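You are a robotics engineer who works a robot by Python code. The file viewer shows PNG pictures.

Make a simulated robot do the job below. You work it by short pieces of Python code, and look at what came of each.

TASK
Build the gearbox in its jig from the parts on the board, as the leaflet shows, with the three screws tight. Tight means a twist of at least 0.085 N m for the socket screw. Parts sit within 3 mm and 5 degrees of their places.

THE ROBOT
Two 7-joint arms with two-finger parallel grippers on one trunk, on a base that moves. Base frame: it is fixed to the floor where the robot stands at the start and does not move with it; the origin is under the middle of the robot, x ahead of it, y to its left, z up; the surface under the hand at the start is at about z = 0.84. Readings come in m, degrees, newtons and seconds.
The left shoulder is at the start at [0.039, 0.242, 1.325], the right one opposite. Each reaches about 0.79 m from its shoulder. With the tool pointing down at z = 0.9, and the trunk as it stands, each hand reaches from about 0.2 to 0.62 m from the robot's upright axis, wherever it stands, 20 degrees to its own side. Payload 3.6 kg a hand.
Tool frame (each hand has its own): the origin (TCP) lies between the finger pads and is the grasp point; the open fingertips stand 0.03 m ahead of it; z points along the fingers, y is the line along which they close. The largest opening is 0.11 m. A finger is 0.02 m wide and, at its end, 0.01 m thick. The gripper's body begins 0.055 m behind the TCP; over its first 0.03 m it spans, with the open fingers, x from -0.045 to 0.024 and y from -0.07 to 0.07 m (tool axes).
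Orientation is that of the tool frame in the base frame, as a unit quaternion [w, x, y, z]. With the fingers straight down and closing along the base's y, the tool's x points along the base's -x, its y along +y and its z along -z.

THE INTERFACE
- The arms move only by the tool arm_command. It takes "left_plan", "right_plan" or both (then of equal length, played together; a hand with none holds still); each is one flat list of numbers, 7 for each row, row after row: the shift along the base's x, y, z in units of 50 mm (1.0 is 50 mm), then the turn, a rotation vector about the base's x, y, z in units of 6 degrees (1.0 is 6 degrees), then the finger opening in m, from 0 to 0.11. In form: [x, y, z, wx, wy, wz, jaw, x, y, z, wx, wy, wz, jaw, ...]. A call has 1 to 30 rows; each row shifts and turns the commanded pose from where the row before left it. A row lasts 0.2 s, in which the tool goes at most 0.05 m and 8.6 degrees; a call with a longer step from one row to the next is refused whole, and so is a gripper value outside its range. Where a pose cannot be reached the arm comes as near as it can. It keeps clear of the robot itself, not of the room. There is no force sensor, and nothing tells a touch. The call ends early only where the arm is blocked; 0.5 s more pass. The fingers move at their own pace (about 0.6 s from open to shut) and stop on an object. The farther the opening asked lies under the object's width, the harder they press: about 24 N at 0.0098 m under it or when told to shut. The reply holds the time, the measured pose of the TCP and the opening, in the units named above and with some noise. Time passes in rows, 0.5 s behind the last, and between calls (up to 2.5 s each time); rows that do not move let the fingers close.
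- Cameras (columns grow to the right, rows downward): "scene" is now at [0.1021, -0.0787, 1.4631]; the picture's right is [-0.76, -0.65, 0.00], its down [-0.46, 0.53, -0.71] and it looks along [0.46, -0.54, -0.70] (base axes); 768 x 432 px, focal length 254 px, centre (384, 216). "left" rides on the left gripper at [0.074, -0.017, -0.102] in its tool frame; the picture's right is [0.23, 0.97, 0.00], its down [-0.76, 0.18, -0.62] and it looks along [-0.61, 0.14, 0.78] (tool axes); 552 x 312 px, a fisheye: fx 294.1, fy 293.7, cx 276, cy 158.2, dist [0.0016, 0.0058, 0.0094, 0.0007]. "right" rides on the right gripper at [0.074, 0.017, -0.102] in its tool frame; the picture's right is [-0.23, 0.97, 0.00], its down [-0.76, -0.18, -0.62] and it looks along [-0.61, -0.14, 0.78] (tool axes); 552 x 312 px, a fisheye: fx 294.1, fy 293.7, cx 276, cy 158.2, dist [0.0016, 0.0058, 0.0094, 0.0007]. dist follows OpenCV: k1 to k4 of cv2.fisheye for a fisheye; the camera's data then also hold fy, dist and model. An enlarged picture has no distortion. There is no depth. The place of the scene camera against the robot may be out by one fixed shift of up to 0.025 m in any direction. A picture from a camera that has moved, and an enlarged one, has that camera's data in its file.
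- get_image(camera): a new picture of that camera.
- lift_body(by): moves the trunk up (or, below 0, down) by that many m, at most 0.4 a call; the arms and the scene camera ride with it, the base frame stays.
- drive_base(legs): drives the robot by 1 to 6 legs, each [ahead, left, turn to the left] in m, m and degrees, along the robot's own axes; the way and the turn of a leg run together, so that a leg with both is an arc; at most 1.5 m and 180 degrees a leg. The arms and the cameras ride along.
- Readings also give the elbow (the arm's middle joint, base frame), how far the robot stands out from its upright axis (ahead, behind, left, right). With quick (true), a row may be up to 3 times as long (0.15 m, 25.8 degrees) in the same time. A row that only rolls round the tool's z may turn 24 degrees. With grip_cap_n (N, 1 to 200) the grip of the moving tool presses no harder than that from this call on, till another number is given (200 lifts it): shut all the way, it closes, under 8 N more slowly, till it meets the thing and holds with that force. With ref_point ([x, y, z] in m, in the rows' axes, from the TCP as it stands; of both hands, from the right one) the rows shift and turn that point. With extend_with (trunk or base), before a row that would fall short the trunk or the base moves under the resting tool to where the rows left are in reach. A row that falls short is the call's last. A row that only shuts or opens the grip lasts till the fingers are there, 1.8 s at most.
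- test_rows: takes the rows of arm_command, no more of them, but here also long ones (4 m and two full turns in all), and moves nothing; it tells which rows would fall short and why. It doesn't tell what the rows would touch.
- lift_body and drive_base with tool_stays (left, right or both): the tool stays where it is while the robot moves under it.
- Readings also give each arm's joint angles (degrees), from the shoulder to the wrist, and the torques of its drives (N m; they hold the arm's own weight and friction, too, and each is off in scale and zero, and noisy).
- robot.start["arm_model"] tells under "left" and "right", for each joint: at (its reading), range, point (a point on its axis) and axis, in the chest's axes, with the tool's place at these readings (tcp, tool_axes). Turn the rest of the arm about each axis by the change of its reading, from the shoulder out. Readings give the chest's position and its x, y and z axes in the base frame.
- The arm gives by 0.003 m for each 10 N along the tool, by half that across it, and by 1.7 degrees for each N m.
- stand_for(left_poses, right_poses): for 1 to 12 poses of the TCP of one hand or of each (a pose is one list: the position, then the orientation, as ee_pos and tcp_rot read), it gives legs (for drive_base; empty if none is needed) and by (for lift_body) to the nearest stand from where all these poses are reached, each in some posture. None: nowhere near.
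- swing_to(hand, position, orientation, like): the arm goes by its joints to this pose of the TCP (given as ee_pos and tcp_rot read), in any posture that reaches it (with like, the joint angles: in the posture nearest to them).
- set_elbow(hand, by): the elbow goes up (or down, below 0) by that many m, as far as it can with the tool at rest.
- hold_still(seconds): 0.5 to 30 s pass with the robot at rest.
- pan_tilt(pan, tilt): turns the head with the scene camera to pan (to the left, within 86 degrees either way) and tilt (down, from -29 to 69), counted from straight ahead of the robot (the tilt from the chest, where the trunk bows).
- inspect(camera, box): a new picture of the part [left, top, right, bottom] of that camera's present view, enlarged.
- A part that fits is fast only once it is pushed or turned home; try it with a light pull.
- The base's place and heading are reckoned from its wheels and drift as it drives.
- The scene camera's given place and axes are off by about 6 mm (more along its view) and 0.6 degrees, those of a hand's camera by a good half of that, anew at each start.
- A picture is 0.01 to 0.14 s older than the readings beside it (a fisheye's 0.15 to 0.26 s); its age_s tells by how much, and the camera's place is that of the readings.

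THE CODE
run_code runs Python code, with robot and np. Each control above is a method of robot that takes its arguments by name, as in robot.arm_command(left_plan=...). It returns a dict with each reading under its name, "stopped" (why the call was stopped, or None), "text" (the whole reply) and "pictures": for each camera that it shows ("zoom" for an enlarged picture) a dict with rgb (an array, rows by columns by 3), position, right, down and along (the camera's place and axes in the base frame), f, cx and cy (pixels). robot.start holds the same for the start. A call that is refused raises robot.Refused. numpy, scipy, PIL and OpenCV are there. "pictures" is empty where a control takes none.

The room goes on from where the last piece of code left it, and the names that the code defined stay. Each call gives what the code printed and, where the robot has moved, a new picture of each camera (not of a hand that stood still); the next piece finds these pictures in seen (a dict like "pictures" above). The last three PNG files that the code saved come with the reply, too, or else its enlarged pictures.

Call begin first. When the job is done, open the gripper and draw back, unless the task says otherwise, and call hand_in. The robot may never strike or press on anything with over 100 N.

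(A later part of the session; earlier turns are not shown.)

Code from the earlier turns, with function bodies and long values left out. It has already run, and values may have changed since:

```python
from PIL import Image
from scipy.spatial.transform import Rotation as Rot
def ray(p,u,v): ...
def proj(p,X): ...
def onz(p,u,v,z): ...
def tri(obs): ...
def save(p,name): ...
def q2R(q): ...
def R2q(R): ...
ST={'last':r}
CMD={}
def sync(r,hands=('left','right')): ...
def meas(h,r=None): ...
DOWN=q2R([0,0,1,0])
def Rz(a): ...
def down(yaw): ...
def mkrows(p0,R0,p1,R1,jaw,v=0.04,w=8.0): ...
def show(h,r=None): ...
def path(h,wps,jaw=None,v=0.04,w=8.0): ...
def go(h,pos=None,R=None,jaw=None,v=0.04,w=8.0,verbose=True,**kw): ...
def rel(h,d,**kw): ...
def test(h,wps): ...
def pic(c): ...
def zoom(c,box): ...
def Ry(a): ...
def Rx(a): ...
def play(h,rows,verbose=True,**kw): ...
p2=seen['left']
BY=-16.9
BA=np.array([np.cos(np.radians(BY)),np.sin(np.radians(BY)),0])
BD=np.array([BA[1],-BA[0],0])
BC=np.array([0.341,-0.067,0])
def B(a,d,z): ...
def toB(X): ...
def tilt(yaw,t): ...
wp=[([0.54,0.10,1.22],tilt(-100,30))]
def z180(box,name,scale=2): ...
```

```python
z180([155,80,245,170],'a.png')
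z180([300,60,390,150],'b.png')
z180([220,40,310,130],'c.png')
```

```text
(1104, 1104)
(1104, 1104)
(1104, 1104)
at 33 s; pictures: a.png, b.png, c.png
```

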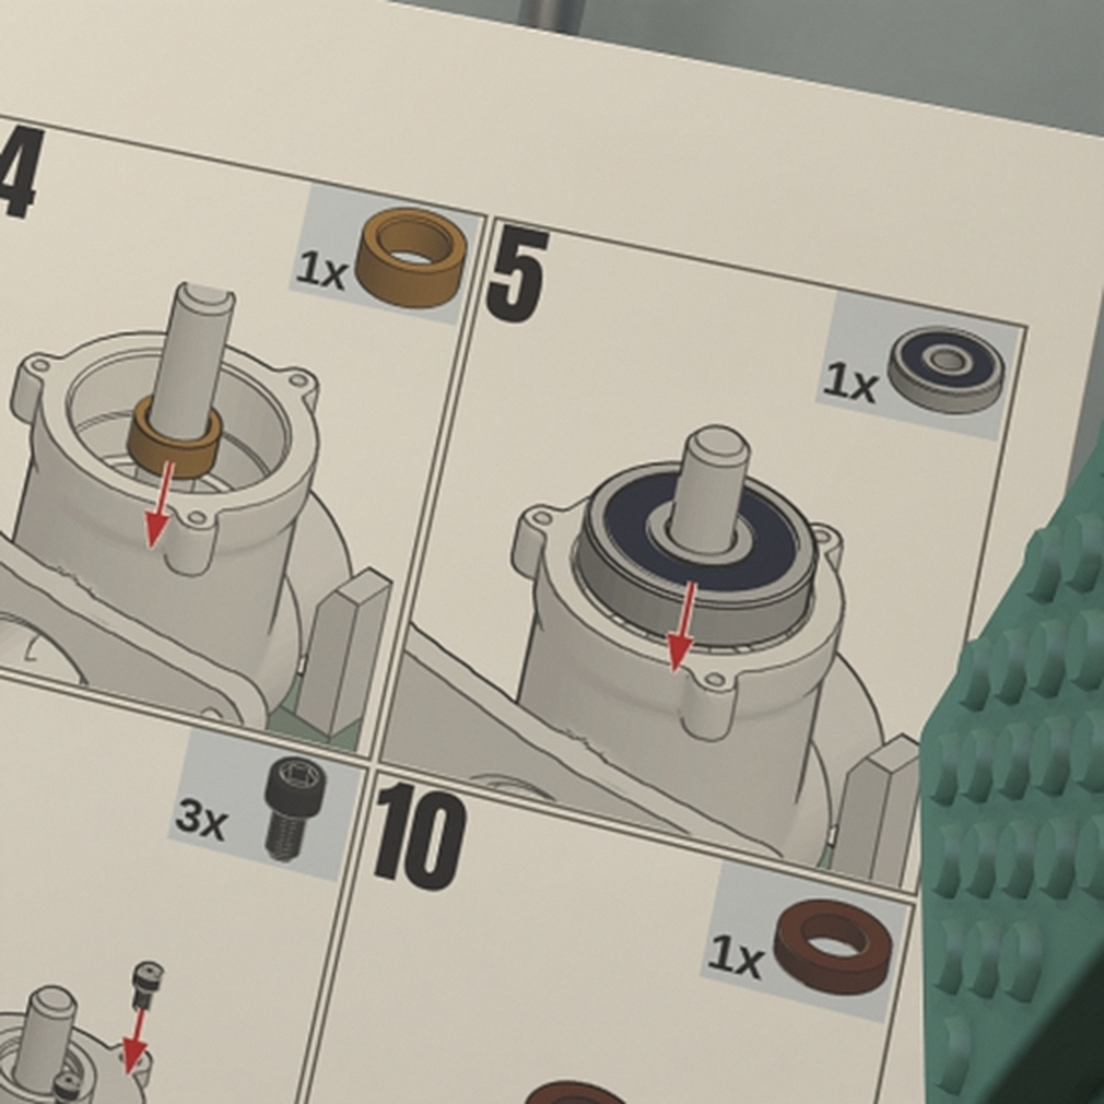

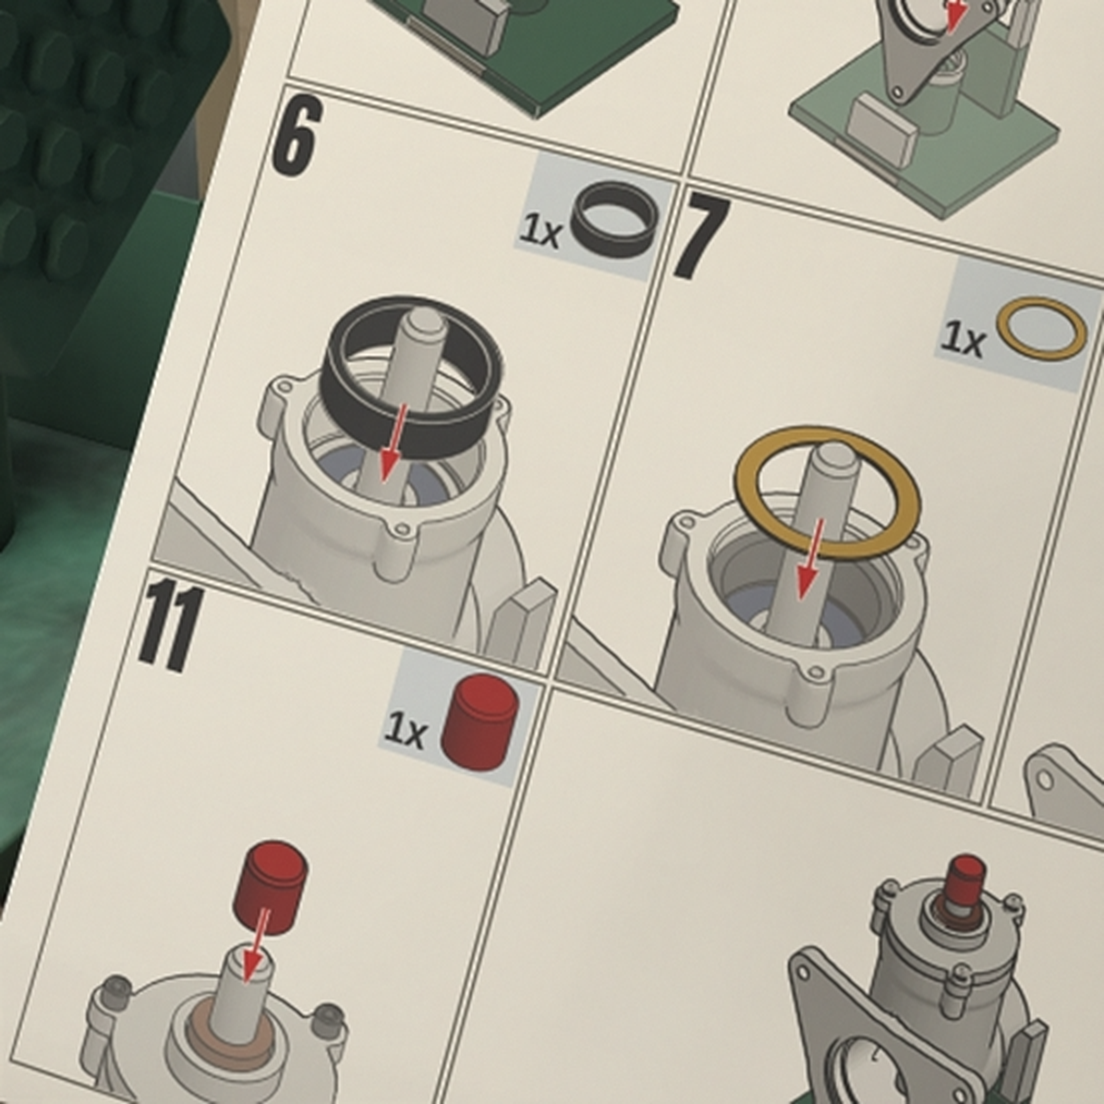

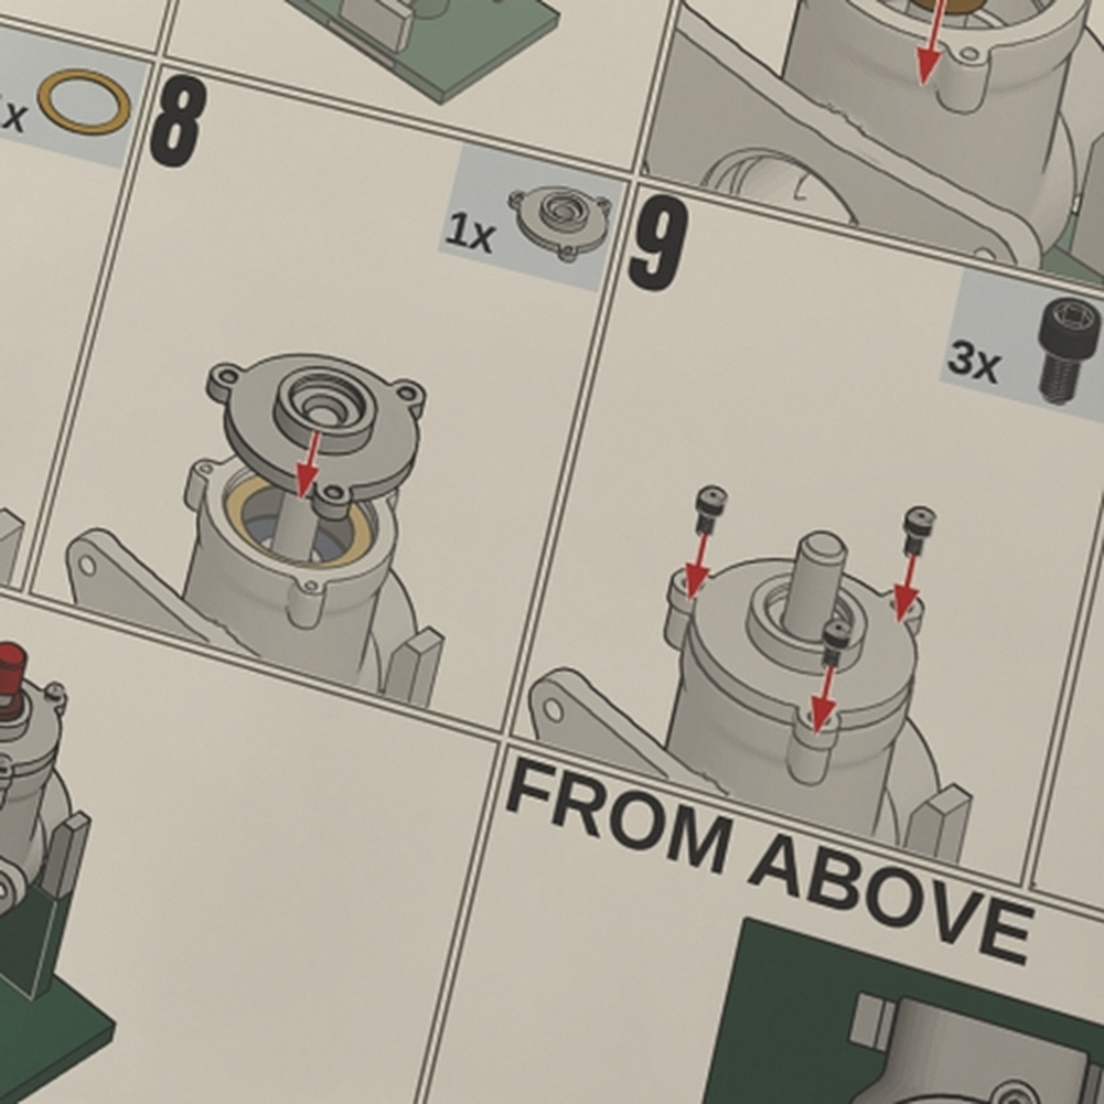

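```python
z180([175,25,265,115],'a.png')
z180([295,20,390,110],'b.png')
z180([195,0,275,70],'c.png')
```

```text
(1104, 1104)
(1104, 1104)
(1104, 1104)
at 33 s; pictures: a.png, b.png, c.png
```

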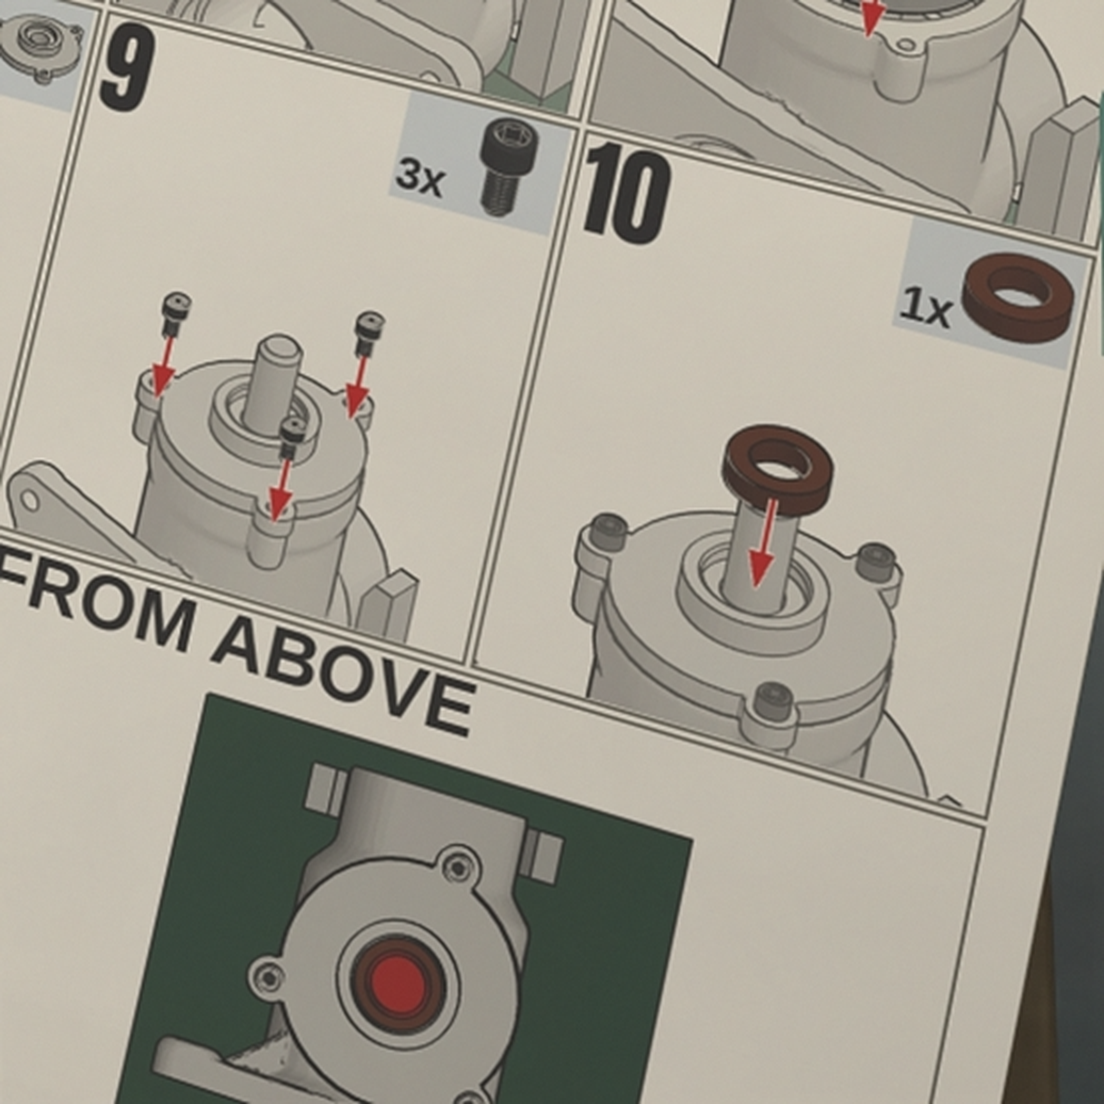

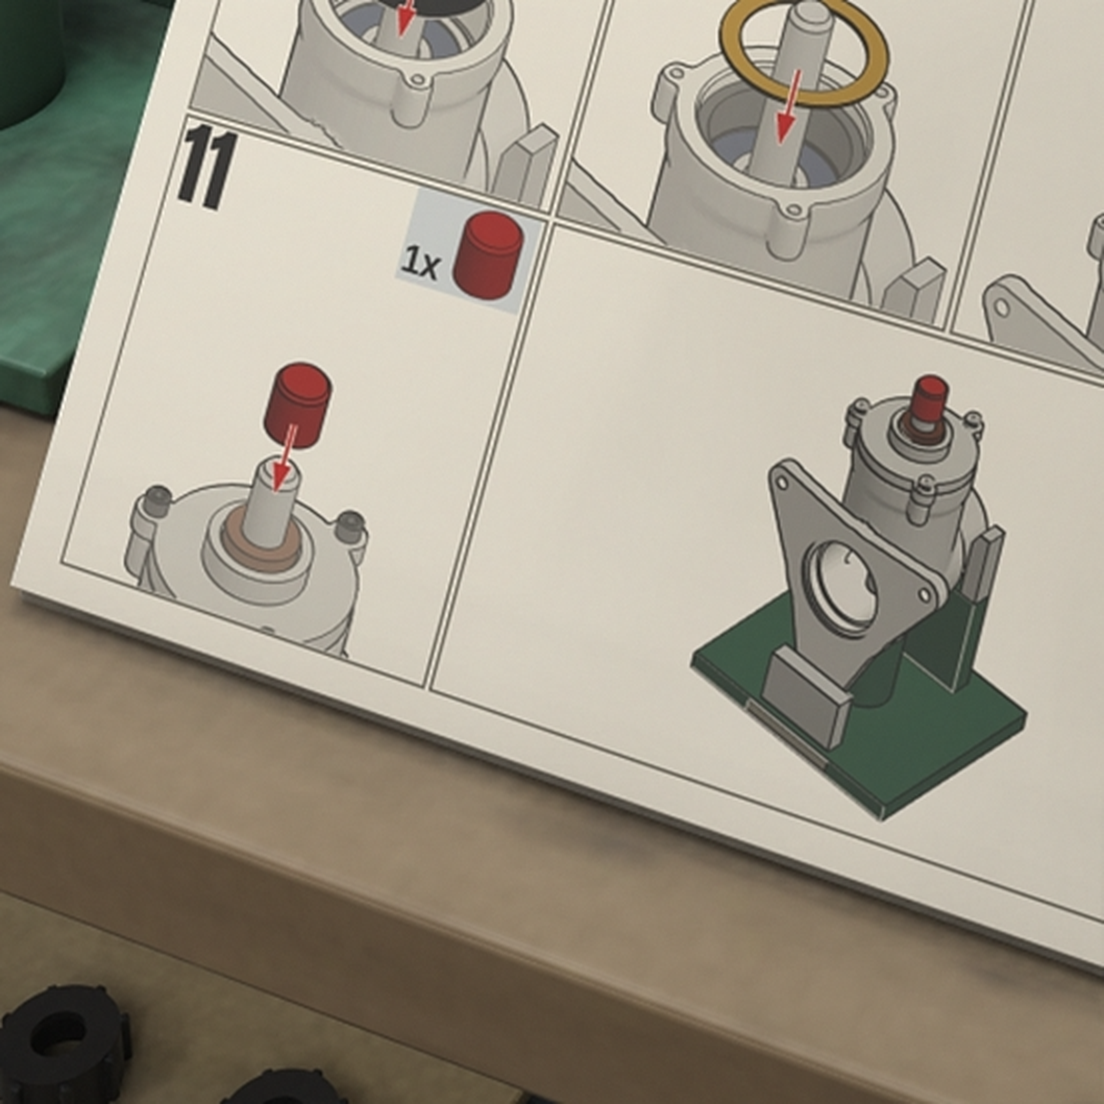

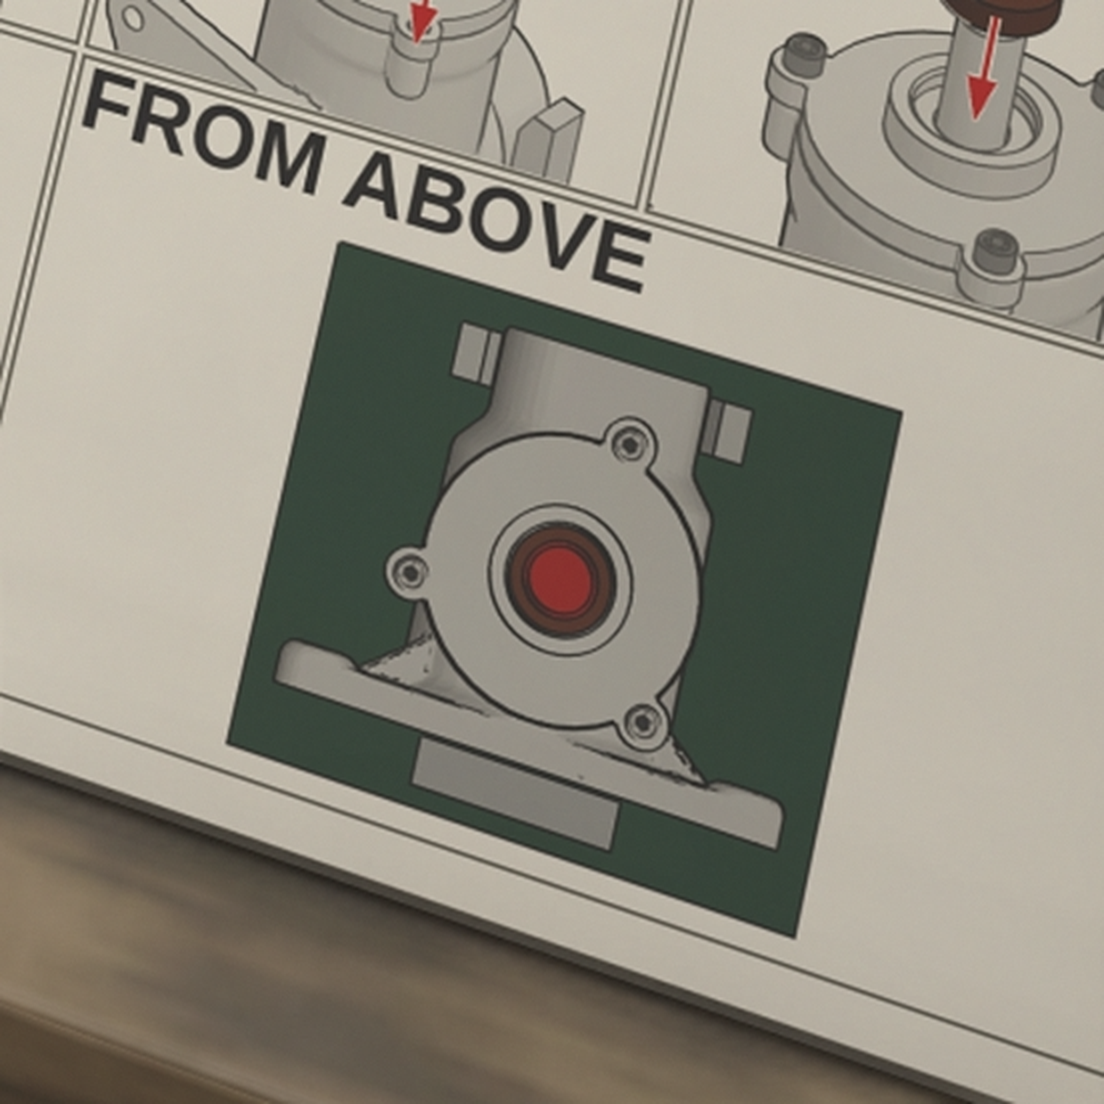

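```python
pl=seen['left']
zj=zoom('left',[360,60,460,160]); save(zj,'a.png')
print('jig corners',[toB(onz(pl,*uv,0.85)) for uv in [(394,78),(443,96)]])
print('leaflet bottom',[toB(onz(pl,*uv,0.84)) for uv in [(394,63),(190,1)]])
wp=[([0.45,0.32,1.25],down(-120)),([0.42,0.30,1.15],down(-178))]
print(test('left',wp)['text'])
r=play('left',path('left',wp))
```

```text
jig corners [array([0.4733, 0.0696, 0.85  ]), array([0.6217, 0.0549, 0.85  ])]
leaflet bottom [array([0.4499, 0.0369, 0.84  ]), array([0.0152, 0.0528, 0.84  ])]
every row is in reach
left t=36.1 pos=[0.4176 0.3017 1.1492] err_mm=[-2.4  1.7 -0.8] rot_err=[ 0.12 -0.23 -0.28] grip=0.1098 q=[83.7, 42.8, -76.0, 112.0, 129.6, -123.9, -67.1] stop=None
at 36 s; pictures: scene, left, a.png
```

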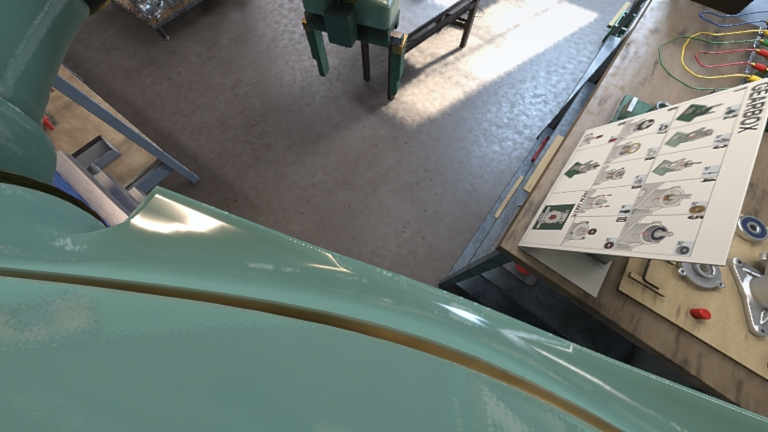

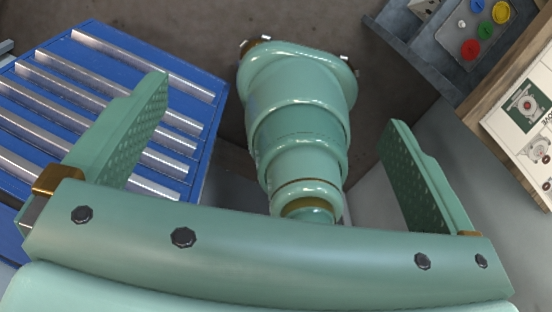

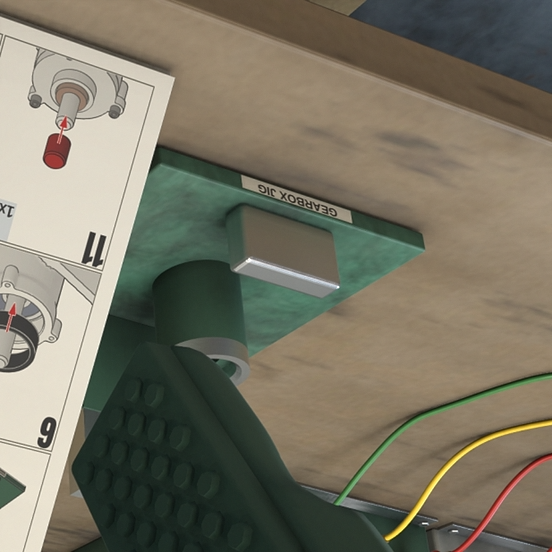

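```python
p3=seen['left']
print('conv corner',tri([(p2,265,83),(p3,229,86)]),tri([(p2,139,6),(p3,94,19)]))
print('leg',tri([(p2,389,37),(p3,363,18)]))
print('wheel',tri([(p2,282,49),(p3,244,44)]),tri([(p2,372,71),(p3,356,72)]),tri([(p2,306,44),(p3,266,37)]))
z=zoom('left',[200,0,400,200]); save(z,'a.png')
J=B(0.55,0.14,1.02)
for h in ('left','right'):
  for yaw in (-17,-60,-107):
    s=robot.stand_for(**{h+'_poses':[list(J)+R2q(down(yaw))]}); print(h,yaw,s['text'])
    s=robot.stand_for(**{h+'_poses':[list(J)+R2q(down(yaw)),list(B(0.25,0.5,0.93))+R2q(down(yaw)),list(B(0.1,0.56,1.0))+R2q(down(yaw))]}); print('   both',s['text'])
```

```text
conv corner (array([-0.0908,  0.3913,  0.0247]), [6.11, 6.11]) (array([0.1401, 1.0655, 0.0538]), [10.21, 10.21])
leg (array([ 0.3583, -0.0863,  0.0184]), [9.67, 9.67])
wheel (array([ 0.0996,  0.366 , -0.0149]), [3.18, 3.18]) (array([ 0.0442, -0.2605, -0.3233]), [28.83, 28.83]) (array([0.1803, 0.2831, 0.0742]), [1.02, 1.02])
left -17 legs: [[0.6, 0.0, 0.0], [0.0, 0.0, -90.0]]
by: 0.0
   both legs: [[0.075, -0.15, 0.0], [0.0, 0.0, -90.0]]
by: -0.2
left -60 legs: [[0.6, 0.0, 0.0], [0.0, 0.0, -90.0]]
by: 0.0
   both legs: [[0.075, -0.15, 0.0], [0.0, 0.0, -90.0]]
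by: -0.2
left -107 legs: [[0.6, 0.0, 0.0], [0.0, 0.0, -90.0]]
by: 0.0
   both legs: [[0.075, -0.15, 0.0], [0.0, 0.0, -90.0]]
by: -0.2
right -17 legs: [[0.45, 0.075, 0.0]]
by: 0.0
   both legs: None
by: None
right -60 legs: [[0.45, 0.075, 0.0]]
by: 0.0
   both legs: None
by: None
right -107 legs: [[0.45, 0.075, 0.0]]
by: 0.0
   both legs: None
by: None
at 36 s; pictures: scene, a.png
```

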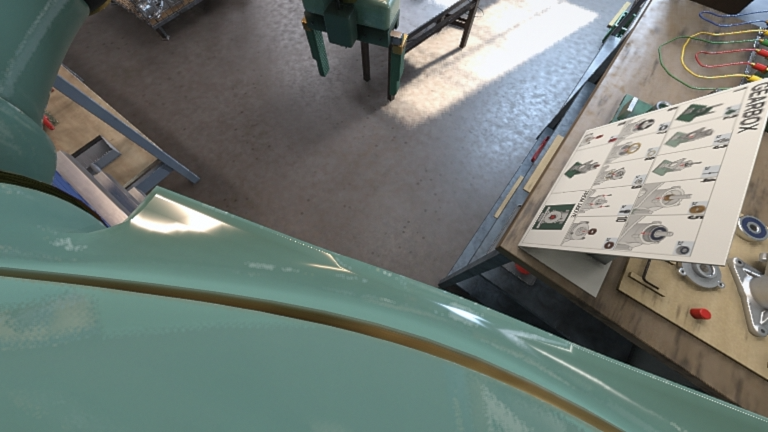

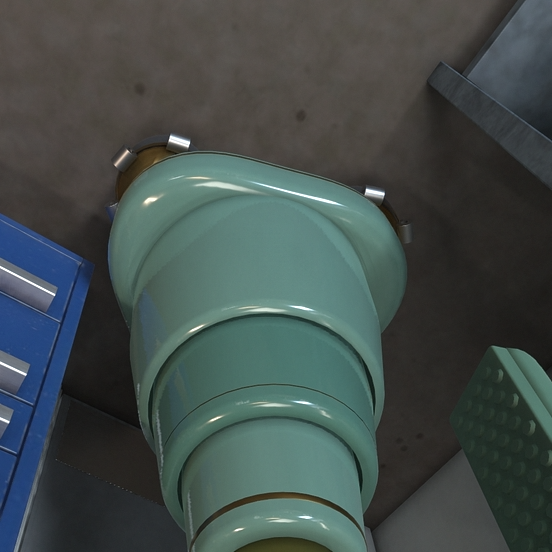

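```python
def base(r=None):
    r=r or ST['last']; return np.array(r['robot x, y, heading'],float)
def drive_to(x,y,th=None,verbose=True,**kw):
    b=base(); th=b[2] if th is None else th
    d=Rz(-b[2]).apply([x-b[0],y-b[1],0]); dth=(th-b[2]+180)%360-180
    legs=[]
    if np.hypot(d[0],d[1])>0.002: legs.append([float(d[0]),float(d[1]),0.])
    if abs(dth)>0.2: legs.append([0.,0.,float(dth)])
    if not legs: return ST['last']
    r=robot.drive_base(legs=legs,**kw); sync(r)
    if verbose or r['stopped']: print('base',r['robot x, y, heading'],r['stopped'])
    return r
r=play('left',path('left',[([0.38,0.36,1.25],down(-90)),([0.38,0.36,1.25],down(0))]))
r=drive_to(0.12,0.165)
if not r['stopped']: r=drive_to(0.38,0.40)
if not r['stopped']: r=drive_to(0.60,0.45)
r=robot.pan_tilt(pan=-45,tilt=50); sync(r)
```

```text
left t=41.2 pos=[0.3781 0.3634 1.2512] err_mm=[-1.9  3.4  1.2] rot_err=[ 0.11  0.11 -0.34] grip=0.1098 q=[131.5, 53.1, -114.3, 118.0, 146.3, -105.1, 92.0] stop=None
base [0.1217, 0.1629, 0.2] None
base [0.3795, 0.4051, -0.1] None
base [0.5977, 0.455, -0.4] None
at 51 s; pictures: scene, right, left
```

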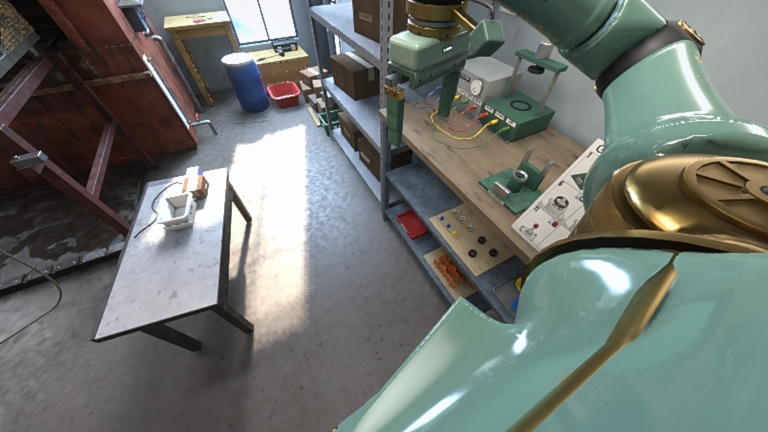

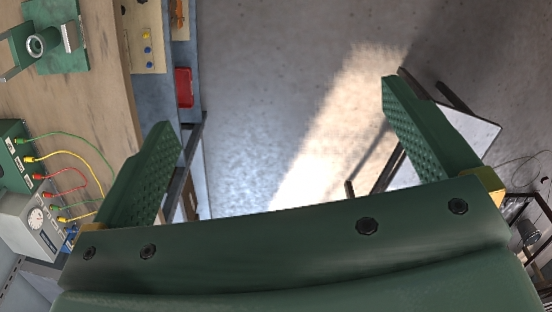

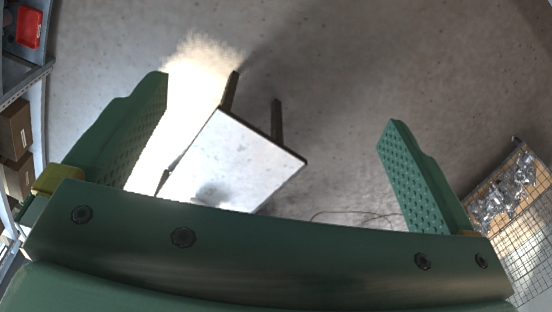

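```python
def chest(r=None):
    r=r or ST['last']; b=base(r); c=np.array(r['chest position']); ax=np.array(r['chest axes'])
    loc=Rz(-b[2]).apply(c-np.array([b[0],b[1],0])); return loc, np.degrees(np.arcsin(-ax[0][2])), r['trunk travel left (down, up)']
print(chest())
for dz in (-0.1,-0.1,-0.08):
    r=robot.lift_body(by=dz); sync(r); print(chest(), r['left_ee_pos'], r['right_ee_pos'], r['stands out'], r['stopped'])
r=robot.lift_body(by=0.28); sync(r); print(chest(), r['left_ee_pos'], r['right_ee_pos'])
A=[]
for i in range(8):
    r=robot.hold_still(seconds=0.5); A.append(r['left_ee_pos']+r['right_ee_pos']+r['left_tcp_rot']+r['robot x, y, heading'])
A=np.array(A); print(A.mean(0)); print(A.std(0))
print(r['left_joint angles'],r['left_joint torques'])
sync(r)
```

```text
(array([ 0.021 , -0.0002,  1.3266]), np.float64(2.946301374483715), [-0.441, 0.322])
(array([0.0428, 0.0016, 1.2297]), np.float64(6.384494924385948), [-0.341, 0.422]) [0.9799, 0.6951, 1.153] [0.928, 0.0815, 1.1606] [0.433, 0.312, 0.554, 0.616] None
(array([0.0767, 0.001 , 1.1308]), np.float64(11.683190432837582), [-0.247, 0.516]) [0.9811, 0.696, 1.0517] [0.9284, 0.0813, 1.0588] [0.435, 0.312, 0.563, 0.619] None
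(array([0.104 , 0.0029, 1.0568]), np.float64(16.684416654273363), [-0.167, 0.596]) [0.9788, 0.6954, 0.9717] [0.9477, 0.0801, 0.96] [0.433, 0.312, 0.571, 0.619] None
(array([0.0186, 0.0009, 1.3355]), np.float64(2.7397822642913865), [-0.45, 0.313]) [0.9802, 0.6951, 1.2526] [0.9504, 0.0815, 1.2387]
[ 0.98    0.6952  1.2528  0.9496  0.0812  1.2395 -0.003   0.009   1.      0.003   0.5976  0.4549 -0.4   ]
[0.     0.     0.0001 0.0007 0.0006 0.0005 0.     0.     0.     0.     0.     0.     0.    ]
[124.6, 54.3, -107.8, 118.2, 145.2, -109.0, 95.3] [11.77, -2.92, 6.43, -1.66, 0.08, 0.06, 0.13]
at 65 s; pictures: scene, right
```

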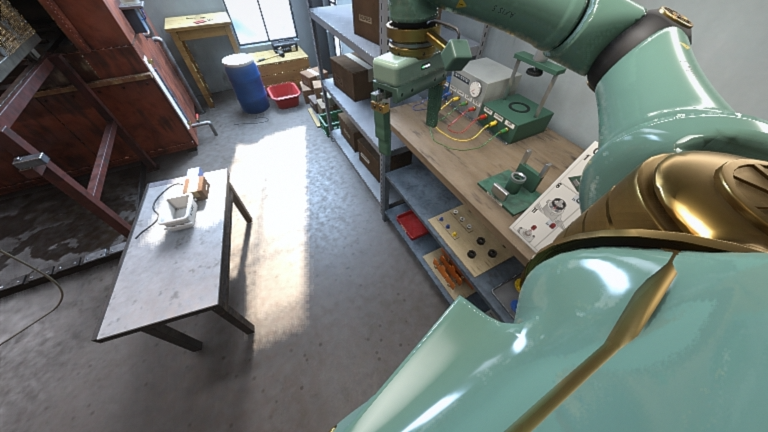

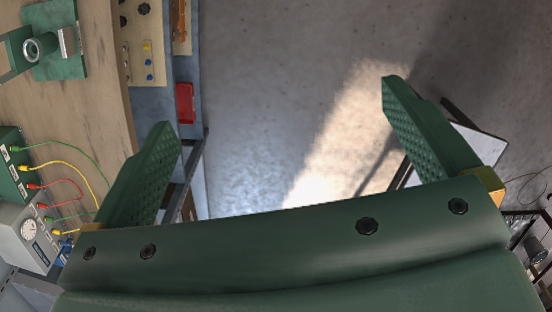

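```python
from scipy.optimize import least_squares
AM=robot.start['arm_model']
def fk_local(h,q):
    m=AM[h]; R=np.eye(3); t=np.zeros(3); pts=[]
    for i in range(7):
        p=np.array(m['point'][i]); ax=np.array(m['axis'][i]); ax=ax/np.linalg.norm(ax)
        pts.append(R@p+t)
        a=np.radians(q[i]-m['at'][i]); K=np.array([[0,-ax[2],ax[1]],[ax[2],0,-ax[0]],[-ax[1],ax[0],0]])
        Ri=np.eye(3)+np.sin(a)*K+(1-np.cos(a))*K@K
        t=R@(p-Ri@p)+t; R=R@Ri
    return R@np.array(m['tcp'])+t, R@np.array(m['tool_axes']).T, np.array(pts)
def chestT(r=None):
    r=r or ST['last']; return np.array(r['chest position']),np.array(r['chest axes']).T
def chest_at(x,y,th,z=1.3266):
    fw=np.interp(z,[1.0568,1.1308,1.2297,1.3266,1.45],[0.104,0.0767,0.0428,0.020,0.005]); pit=np.interp(z,[1.0568,1.1308,1.2297,1.3266,1.45],[16.68,11.68,6.38,2.95,1.0])
    return np.array([x,y,z])+Rz(th).apply([fw,0,0]),(Rz(th)*Ry(pit)).as_matrix()
def fk(h,q,C=None):
    c,Rc=C or chestT(); p,R,pts=fk_local(h,q); return c+Rc@p,Rc@R,pts@Rc.T+c
for h in ('left','right'):
    p,R,pts=fk(h,r[h+'_joint angles']); print(h,p-meas(h)[0],(Rot.from_matrix(R)*meas(h)[1].inv()).magnitude()*57.3,pts[3],r[h+'_elbow'])
def ik(h,pos,Rt,q0,C=None,reg=1e-4,marg=3):
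    lo=np.array(AM[h]['range'])[:,0]+marg; hi=np.array(AM[h]['range'])[:,1]-marg
    q0=np.clip(np.array(q0,float),lo+0.1,hi-0.1); Rm=Rt.as_matrix(); C=C or chestT()
    def f(q):
        p,R,_=fk(h,q,C); E=R@Rm.T
        return np.r_[(p-pos),0.1*(E-np.eye(3)).ravel(),reg*np.radians(q-q0)]
    s=least_squares(f,q0,bounds=(lo,hi),x_scale=57.,max_nfev=60)
    return s.x,float(np.linalg.norm(f(s.x)[:12]))
def iks(h,pos,Rt,C=None,n=25,seed=0):
    rng=np.random.default_rng(seed); rg=np.array(AM[h]['range']); out=[]
    for i in range(n):
        q0=rg[:,0]+rng.random(7)*(rg[:,1]-rg[:,0]); q,e=ik(h,np.array(pos),Rt,q0,C)
        if e<1e-3:
            m=np.minimum(q-rg[:,0],rg[:,1]-q).min(); out.append((m,q,fk(h,q,C)[2][3]))
    out.sort(key=lambda x:-x[0]); return out
Fp=B(0.57,-0.33,0); print(Fp)
C=chest_at(Fp[0],Fp[1],-107)
for h in ('left','right'):
    for m,q,el in iks(h,B(0.55,0.14,1.05),down(-107),C): print(h,round(m),np.round(q),toB(el))
```

```text
left [-0.0018  0.0005 -0.0016] 0.1076725431863582 [0.8165 0.9339 1.4354] [0.8177, 0.9353, 1.4366]
right [-0.0019  0.0002 -0.0007] 0.05580350974268376 [ 0.7346 -0.0822  1.3499] [0.7367, -0.0816, 1.3492]
[0.9823 0.083  0.    ]
left 28 [  82.    5.  -91.   75. -132.  103. -142.] [0.811  0.0179 1.2682]
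left 28 [  81.    5.  -89.   75. -135.  105. -143.] [0.811  0.0164 1.2605]
left 27 [  90.    4. -102.   75. -118.   93. -136.] [0.8071 0.0223 1.3023]
left 24 [ 100.    1. -118.   75.  -97.   78. -132.] [0.7894 0.0214 1.3515]
left 24 [  63.    1.  -62.   75.  102. -133.  111.] [ 0.7887 -0.013   1.1814]
left 23 [ 101.    0. -119.   75.  -95.   76. -132.] [0.7871 0.0208 1.3559]
left 19 [  56.   -4.  -51.   75.   98. -145.  114.] [ 0.7673 -0.0312  1.1549]
left 10 [  52.   -8.  -43.   75.   95. -154.  115.] [ 0.7482 -0.0459  1.1401]
left 9 [ 112.   -9. -138.   75.  146.  -60.   77.] [0.7456 0.0055 1.4059]
left 4 [  49.  -11.  -38.   75.   94. -160.  116.] [ 0.735  -0.0553  1.1331]
left 3 [  49.  -11.  -38.   75.   93. -161.  116.] [ 0.7324 -0.0571  1.1319]
left 3 [ 49. -11. -38.  75. 130. 161. 154.] [ 0.7324 -0.0571  1.132 ]
right 34 [  88.   12.  -99.   82. -122.   95. -138.] [0.2931 0.019  1.2958]
right 32 [  98.    9. -114.   82. -104.   80. -133.] [0.3071 0.0212 1.3435]
right 28 [  80.   12.  -88.   82. -136.  106. -144.] [0.2907 0.0126 1.2576]
right 26 [  60.    6.  -59.   82.  104. -138.  112.] [ 0.3192 -0.0198  1.1692]
right 25 [ 104.    6. -122.   82.  -93.   73. -132.] [0.3205 0.0194 1.3688]
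right 22 [  77.   12.  -83.   82. -142.  111. -147.] [0.292  0.0088 1.242 ]
right 13 [  54.    1.  -48.   82.  103. -151.  117.] [ 0.3424 -0.0369  1.143 ]
right 4 [ 116.   -6. -143.   82.  148.  -54.   72.] [0.3754 0.0024 1.4255]
right 3 [  50.   -2.  -42.   82.  103. -161.  120.] [ 0.3598 -0.0485  1.1299]
at 65 s; pictures: none, as the robot has not moved
```

```python
r=drive_to(0.6,0.455,-107)
r=drive_to(0.99,0.11,-107)
r=robot.pan_tilt(pan=0,tilt=45); sync(r); print(r['text'])
```

```text
base [0.6035, 0.4618, -105.4] None
base [1.0022, 0.0908, -107.3] None
time: 75.2
left_ee_pos: [1.1186, -0.341, 1.2504]
left_tcp_rot: [0.002, 0.808, 0.589, 0.003]
left_grip_width: 0.1098
left_joint angles: [124.6, 54.3, -107.8, 118.2, 145.2, -109.0, 95.3]
left_joint torques: [12.31, -3.38, 6.58, -1.4, -0.03, 0.13, 0.06]
left_elbow: [1.3961, -0.2554, 1.4341]
right_ee_pos: [0.5401, -0.1327, 1.2397]
right_tcp_rot: [-0.022, 0.804, 0.593, 0.03]
right_grip_width: 0.11
right_joint angles: [97.4, 76.0, -77.1, 116.7, 154.8, -138.4, 95.7]
right_joint torques: [9.47, -0.89, 6.37, -0.84, 0.04, 0.02, 0.03]
right_elbow: [0.4465, 0.1153, 1.3516]
trunk travel left (down, up): [-0.449, 0.314]
robot x, y, heading: [1.0021, 0.0909, -107.3]
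stands out: [0.435, 0.32, 0.548, 0.606]
chest position: [0.9935, 0.0756, 1.3368]
chest axes: [[-0.2938, -0.9547, -0.0475], [0.9558, -0.2941, 0.0], [-0.014, -0.0454, 0.9989]]
head pan, tilt: [0.1, 45.0]
at 75 s; pictures: scene, right, left
```

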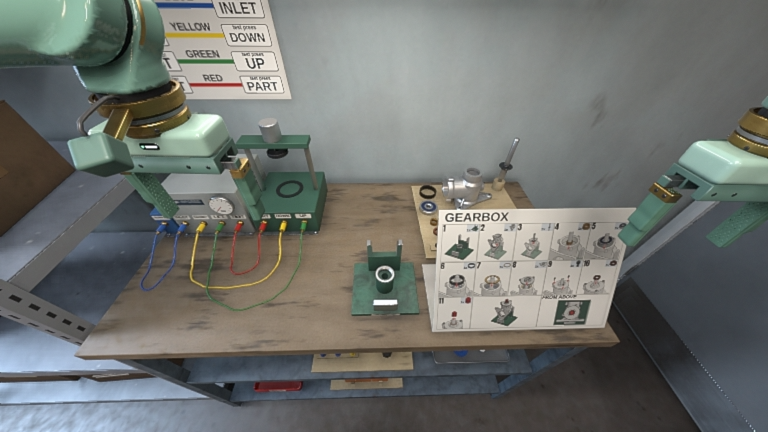

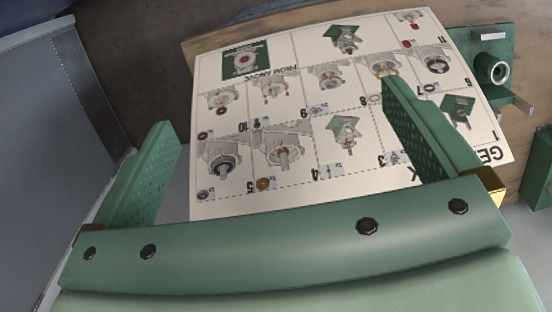

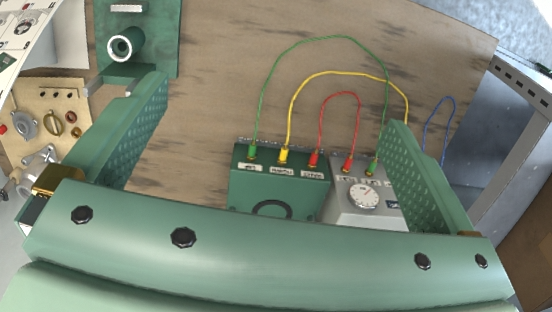

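```python
SF=seen['scene']
z1=zoom('scene',[322,235,450,320]); z2=zoom('scene',[400,135,540,225])
print('socket',tri([(SF,385,274),(seen['left'],120,48),(seen['right'],500,73)]))
print([toB(onz(SF,*uv,0.84)) for uv in [(76,356),(618,343),(520,183),(352,316),(420,314)]])
```

```text
socket (array([ 0.8603, -0.3626,  0.9194]), [6.12, 5.31, 0.88])
[array([ 1.2824, -0.0239,  0.84  ]), array([0.034 , 0.0005, 0.84  ]), array([0.0315, 0.6105, 0.84  ]), array([0.6639, 0.0665, 0.84  ]), array([0.4916, 0.0712, 0.84  ])]
at 75 s; pictures: 087_zoom.png, 088_zoom.png
```

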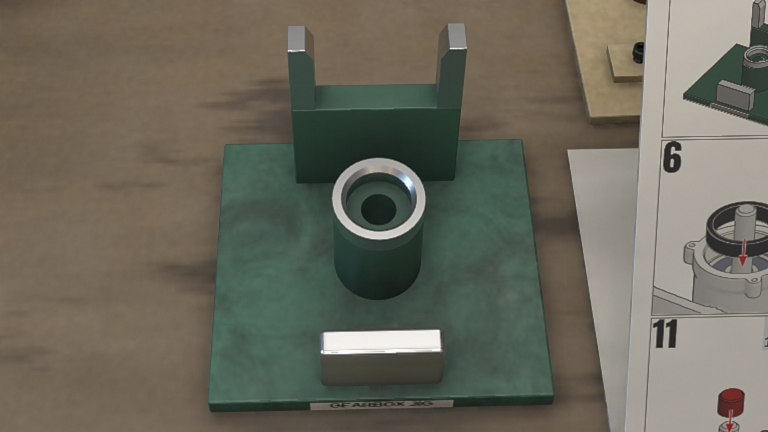

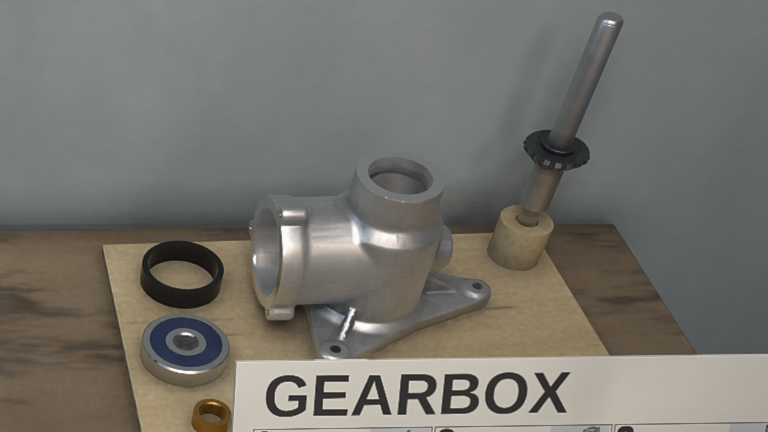

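```python
CAMOFF={'left':np.array([0.074,-0.017,-0.102]),'right':np.array([0.074,0.017,-0.102])}
LOOKU={'left':np.array([-0.361,0.05,0.927]),'right':np.array([-0.361,-0.05,0.927])}
def ori(yaw,t=0,roll=0): return Rz(yaw)*Ry(-t)*Rx(roll)*DOWN
def lookpose(h,X,dist,R):
    u=LOOKU[h]/np.linalg.norm(LOOKU[h]); c=np.array(X)-dist*R.apply(u); return c-R.apply(CAMOFF[h]),R
for h in ('left','right'):
    p=seen[h]; P,R=meas(h); print(h,R.inv().apply(p['position']-P),R.inv().apply(p['along']),R.inv().apply(p['right']))
print(z1.keys())
XL=B(0.33,0.12,0.95)
cal_r=[(-107,0,0,0.30),(-107,25,0,0.30),(-107,45,0,0.28),(-80,25,-15,0.3),(-60,10,-25,0.3),(-80,0,10,0.32),(-135,20,15,0.3),(-160,0,25,0.3),(-190,-10,35,0.3),(-135,0,-15,0.33),(-107,-15,0,0.33),(-107,20,20,0.26),(-107,20,-20,0.26)]
wps=[lookpose('right',XL,d,ori(y,t,ro)) for y,t,ro,d in cal_r]
for w_ in wps: print(toB(w_[0]), toB(w_[0]+w_[1].apply([0,0,-0.19])))
print(test('right',wps)['text'])
```

```text
left [ 0.0735 -0.0169 -0.1029] [-0.6052  0.1406  0.7836] [0.2276 0.9738 0.0011]
right [ 0.0738  0.0168 -0.1018] [-0.6081 -0.1423  0.781 ] [-0.2263  0.9741  0.0012]
dict_keys(['position', 'right', 'down', 'along', 'f', 'cx', 'cy', 'age_s', 'rgb'])
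[0.3281 0.0853 1.1272] [0.3281 0.0853 1.3172]
[0.3282 0.0136 1.0959] [ 0.3284 -0.0667  1.2681]
[ 0.3273 -0.0116  1.0427] [ 0.3275 -0.1459  1.1771]
[0.3222 0.0073 1.0909] [ 0.3309 -0.0841  1.2572]
[0.3345 0.0241 1.1029] [ 0.3676 -0.055   1.2725]
[0.2799 0.0984 1.1427] [0.2504 0.1133 1.3298]
[0.3308 0.0172 1.0985] [ 0.3169 -0.0613  1.2709]
[0.3118 0.0379 1.1098] [ 0.2635 -0.0264  1.282 ]
[0.3267 0.0164 1.0979] [ 0.2868 -0.0885  1.2512]
[0.3979 0.1046 1.1482] [0.4413 0.1277 1.3318]
[0.3295 0.129  1.1599] [0.3295 0.1782 1.3435]
[0.2785 0.0564 1.0654] [ 0.2137 -0.0048  1.2332]
[0.3743 0.0556 1.0679] [ 0.4394 -0.0053  1.2357]
right hand would fall short: row 3, 4 (row 3: joint 4 at its end (1 is at the shoulder); short by 0.049 m and 16.0 degrees; another posture of the arm reaches the last pose; with extend_with the robot looks for a place from which the rows are in reach)
at 75 s; pictures: scene
```

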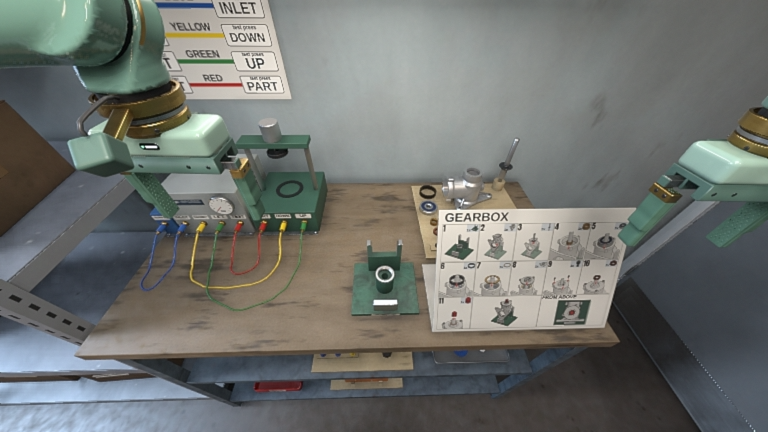

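```python
def settle(t=0.5):
    r=robot.hold_still(seconds=t); ST['last']=r; return r
def zoom_at(c,X,half,p=None):
    p=p or pic(c); u,v=proj(p,X)[0]; H,W=p['rgb'].shape[:2]
    hx=half; hy=half if c!='scene' else half*9/16
    u=np.clip(u,hx,W-hx); v=np.clip(v,hy,H-hy)
    return zoom(c,[u-hx,v-hy,u+hx,v+hy])
def calrun(h,lst,X):
    out=[]
    for y,t,ro,d in lst:
        w_=lookpose(h,X,d,ori(y,t,ro))
        tt=test(h,[w_])['text']
        if 'every row' not in tt: print('skip',y,t,ro,tt[:90]); continue
        r=go(h,*w_,verbose=False); r=settle(0.6)
        full=pic(h); z=zoom_at(h,X,70,full)
        out.append(dict(full=full,z=z,r={k:v for k,v in r.items() if k!='pictures'},cmd=(CMD[h][0].copy(),CMD[h][1])))
        P,R=meas(h); print(y,t,ro,'err',np.round((P-CMD[h][0])*1000,1),np.round((R*CMD[h][1].inv()).as_rotvec(degrees=True),2),'cam',R.inv().apply(full['position']-P),R.inv().apply(full['along']),np.round(r[h+'_joint angles']))
    return out
cal_r[2]=(-107,33,0,0.31)
CR=calrun('right',cal_r,XL)
save(CR[1]['z'],'a.png')
```

```text
-107 0 0 err [-1.   0.2  1.9] [-0.16  0.02 -0.09] cam [ 0.074   0.0175 -0.1005] [-0.6063 -0.1406  0.7828] [  80.   53.  -77.  110.  123. -117.   94.]
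-107 25 0 err [ 0.5 -1.1 -0.1] [ 0.14 -0.04  0.01] cam [ 0.0743  0.0155 -0.1022] [-0.609  -0.1409  0.7806] [  64.   68.  -76.  142.   81. -100.  104.]
skip -107 33 0 right hand would fall short: row 1 (row 1: joint 4 at its end (1 is at the shoulder); shor
skip -80 25 -15 right hand would fall short: row 1 (row 1: joint 4 at its end (1 is at the shoulder); shor
-60 10 -25 err [0.5 0.8 0.3] [-0.13 -0.05  0.1 ] cam [ 0.0737  0.016  -0.1022] [-0.6061 -0.1403  0.783 ] [  71.   59.  -81.  140.   90. -120.   74.]
-80 0 10 err [-0.5 -1.3 -1.6] [-0.12 -0.19 -0.08] cam [ 0.0754  0.0167 -0.1034] [-0.606  -0.143   0.7825] [  80.   59.  -74.  100.  132. -115.   52.]
-135 20 15 err [-0.7  0.  -1.4] [-0.14  0.22  0.02] cam [ 0.0727  0.0173 -0.1028] [-0.6051 -0.142   0.7833] [ 66.  71. -76. 141.  80. -92. 125.]
-160 0 25 err [-0.1 -0.5  0.5] [ 0.01 -0.01  0.18] cam [ 0.0733  0.0163 -0.1024] [-0.6064 -0.1424  0.7823] [ 65.  77. -71. 132.  93. -76. 131.]
-190 -10 35 err [-0.6 -1.5 -1.5] [0.23 0.34 0.13] cam [ 0.0743  0.0183 -0.1029] [-0.6062 -0.1416  0.7827] [   2.   30.    2.  144.   80. -122.  158.]
-135 0 -15 err [ 0.2 -0.4  0.7] [-0.12  0.16  0.35] cam [ 0.0741  0.0174 -0.101 ] [-0.6061 -0.1426  0.7824] [  85.   32.  -80.   96.  142. -146.  149.]
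-107 -15 0 err [-0.  -0.3 -0.7] [-0.14  0.03  0.11] cam [ 0.0743  0.0164 -0.1027] [-0.606  -0.1422  0.7826] [  84.   40.  -75.   84.  147. -140.   99.]
-107 20 20 err [ 0.3 -0.3 -2.1] [-0.22  0.32  0.03] cam [ 0.0716  0.0167 -0.1026] [-0.6065 -0.1419  0.7823] [ 31.  74. -41. 122.  94. -70.  56.]
-107 20 -20 err [-2.5  0.  -1.3] [ 0.2  -0.04 -0.04] cam [ 0.0733  0.0172 -0.1023] [-0.6078 -0.1401  0.7816] [  63.   40.  -77.  124.  102. -147.  136.]
at 101 s; pictures: scene, right, a.png
```

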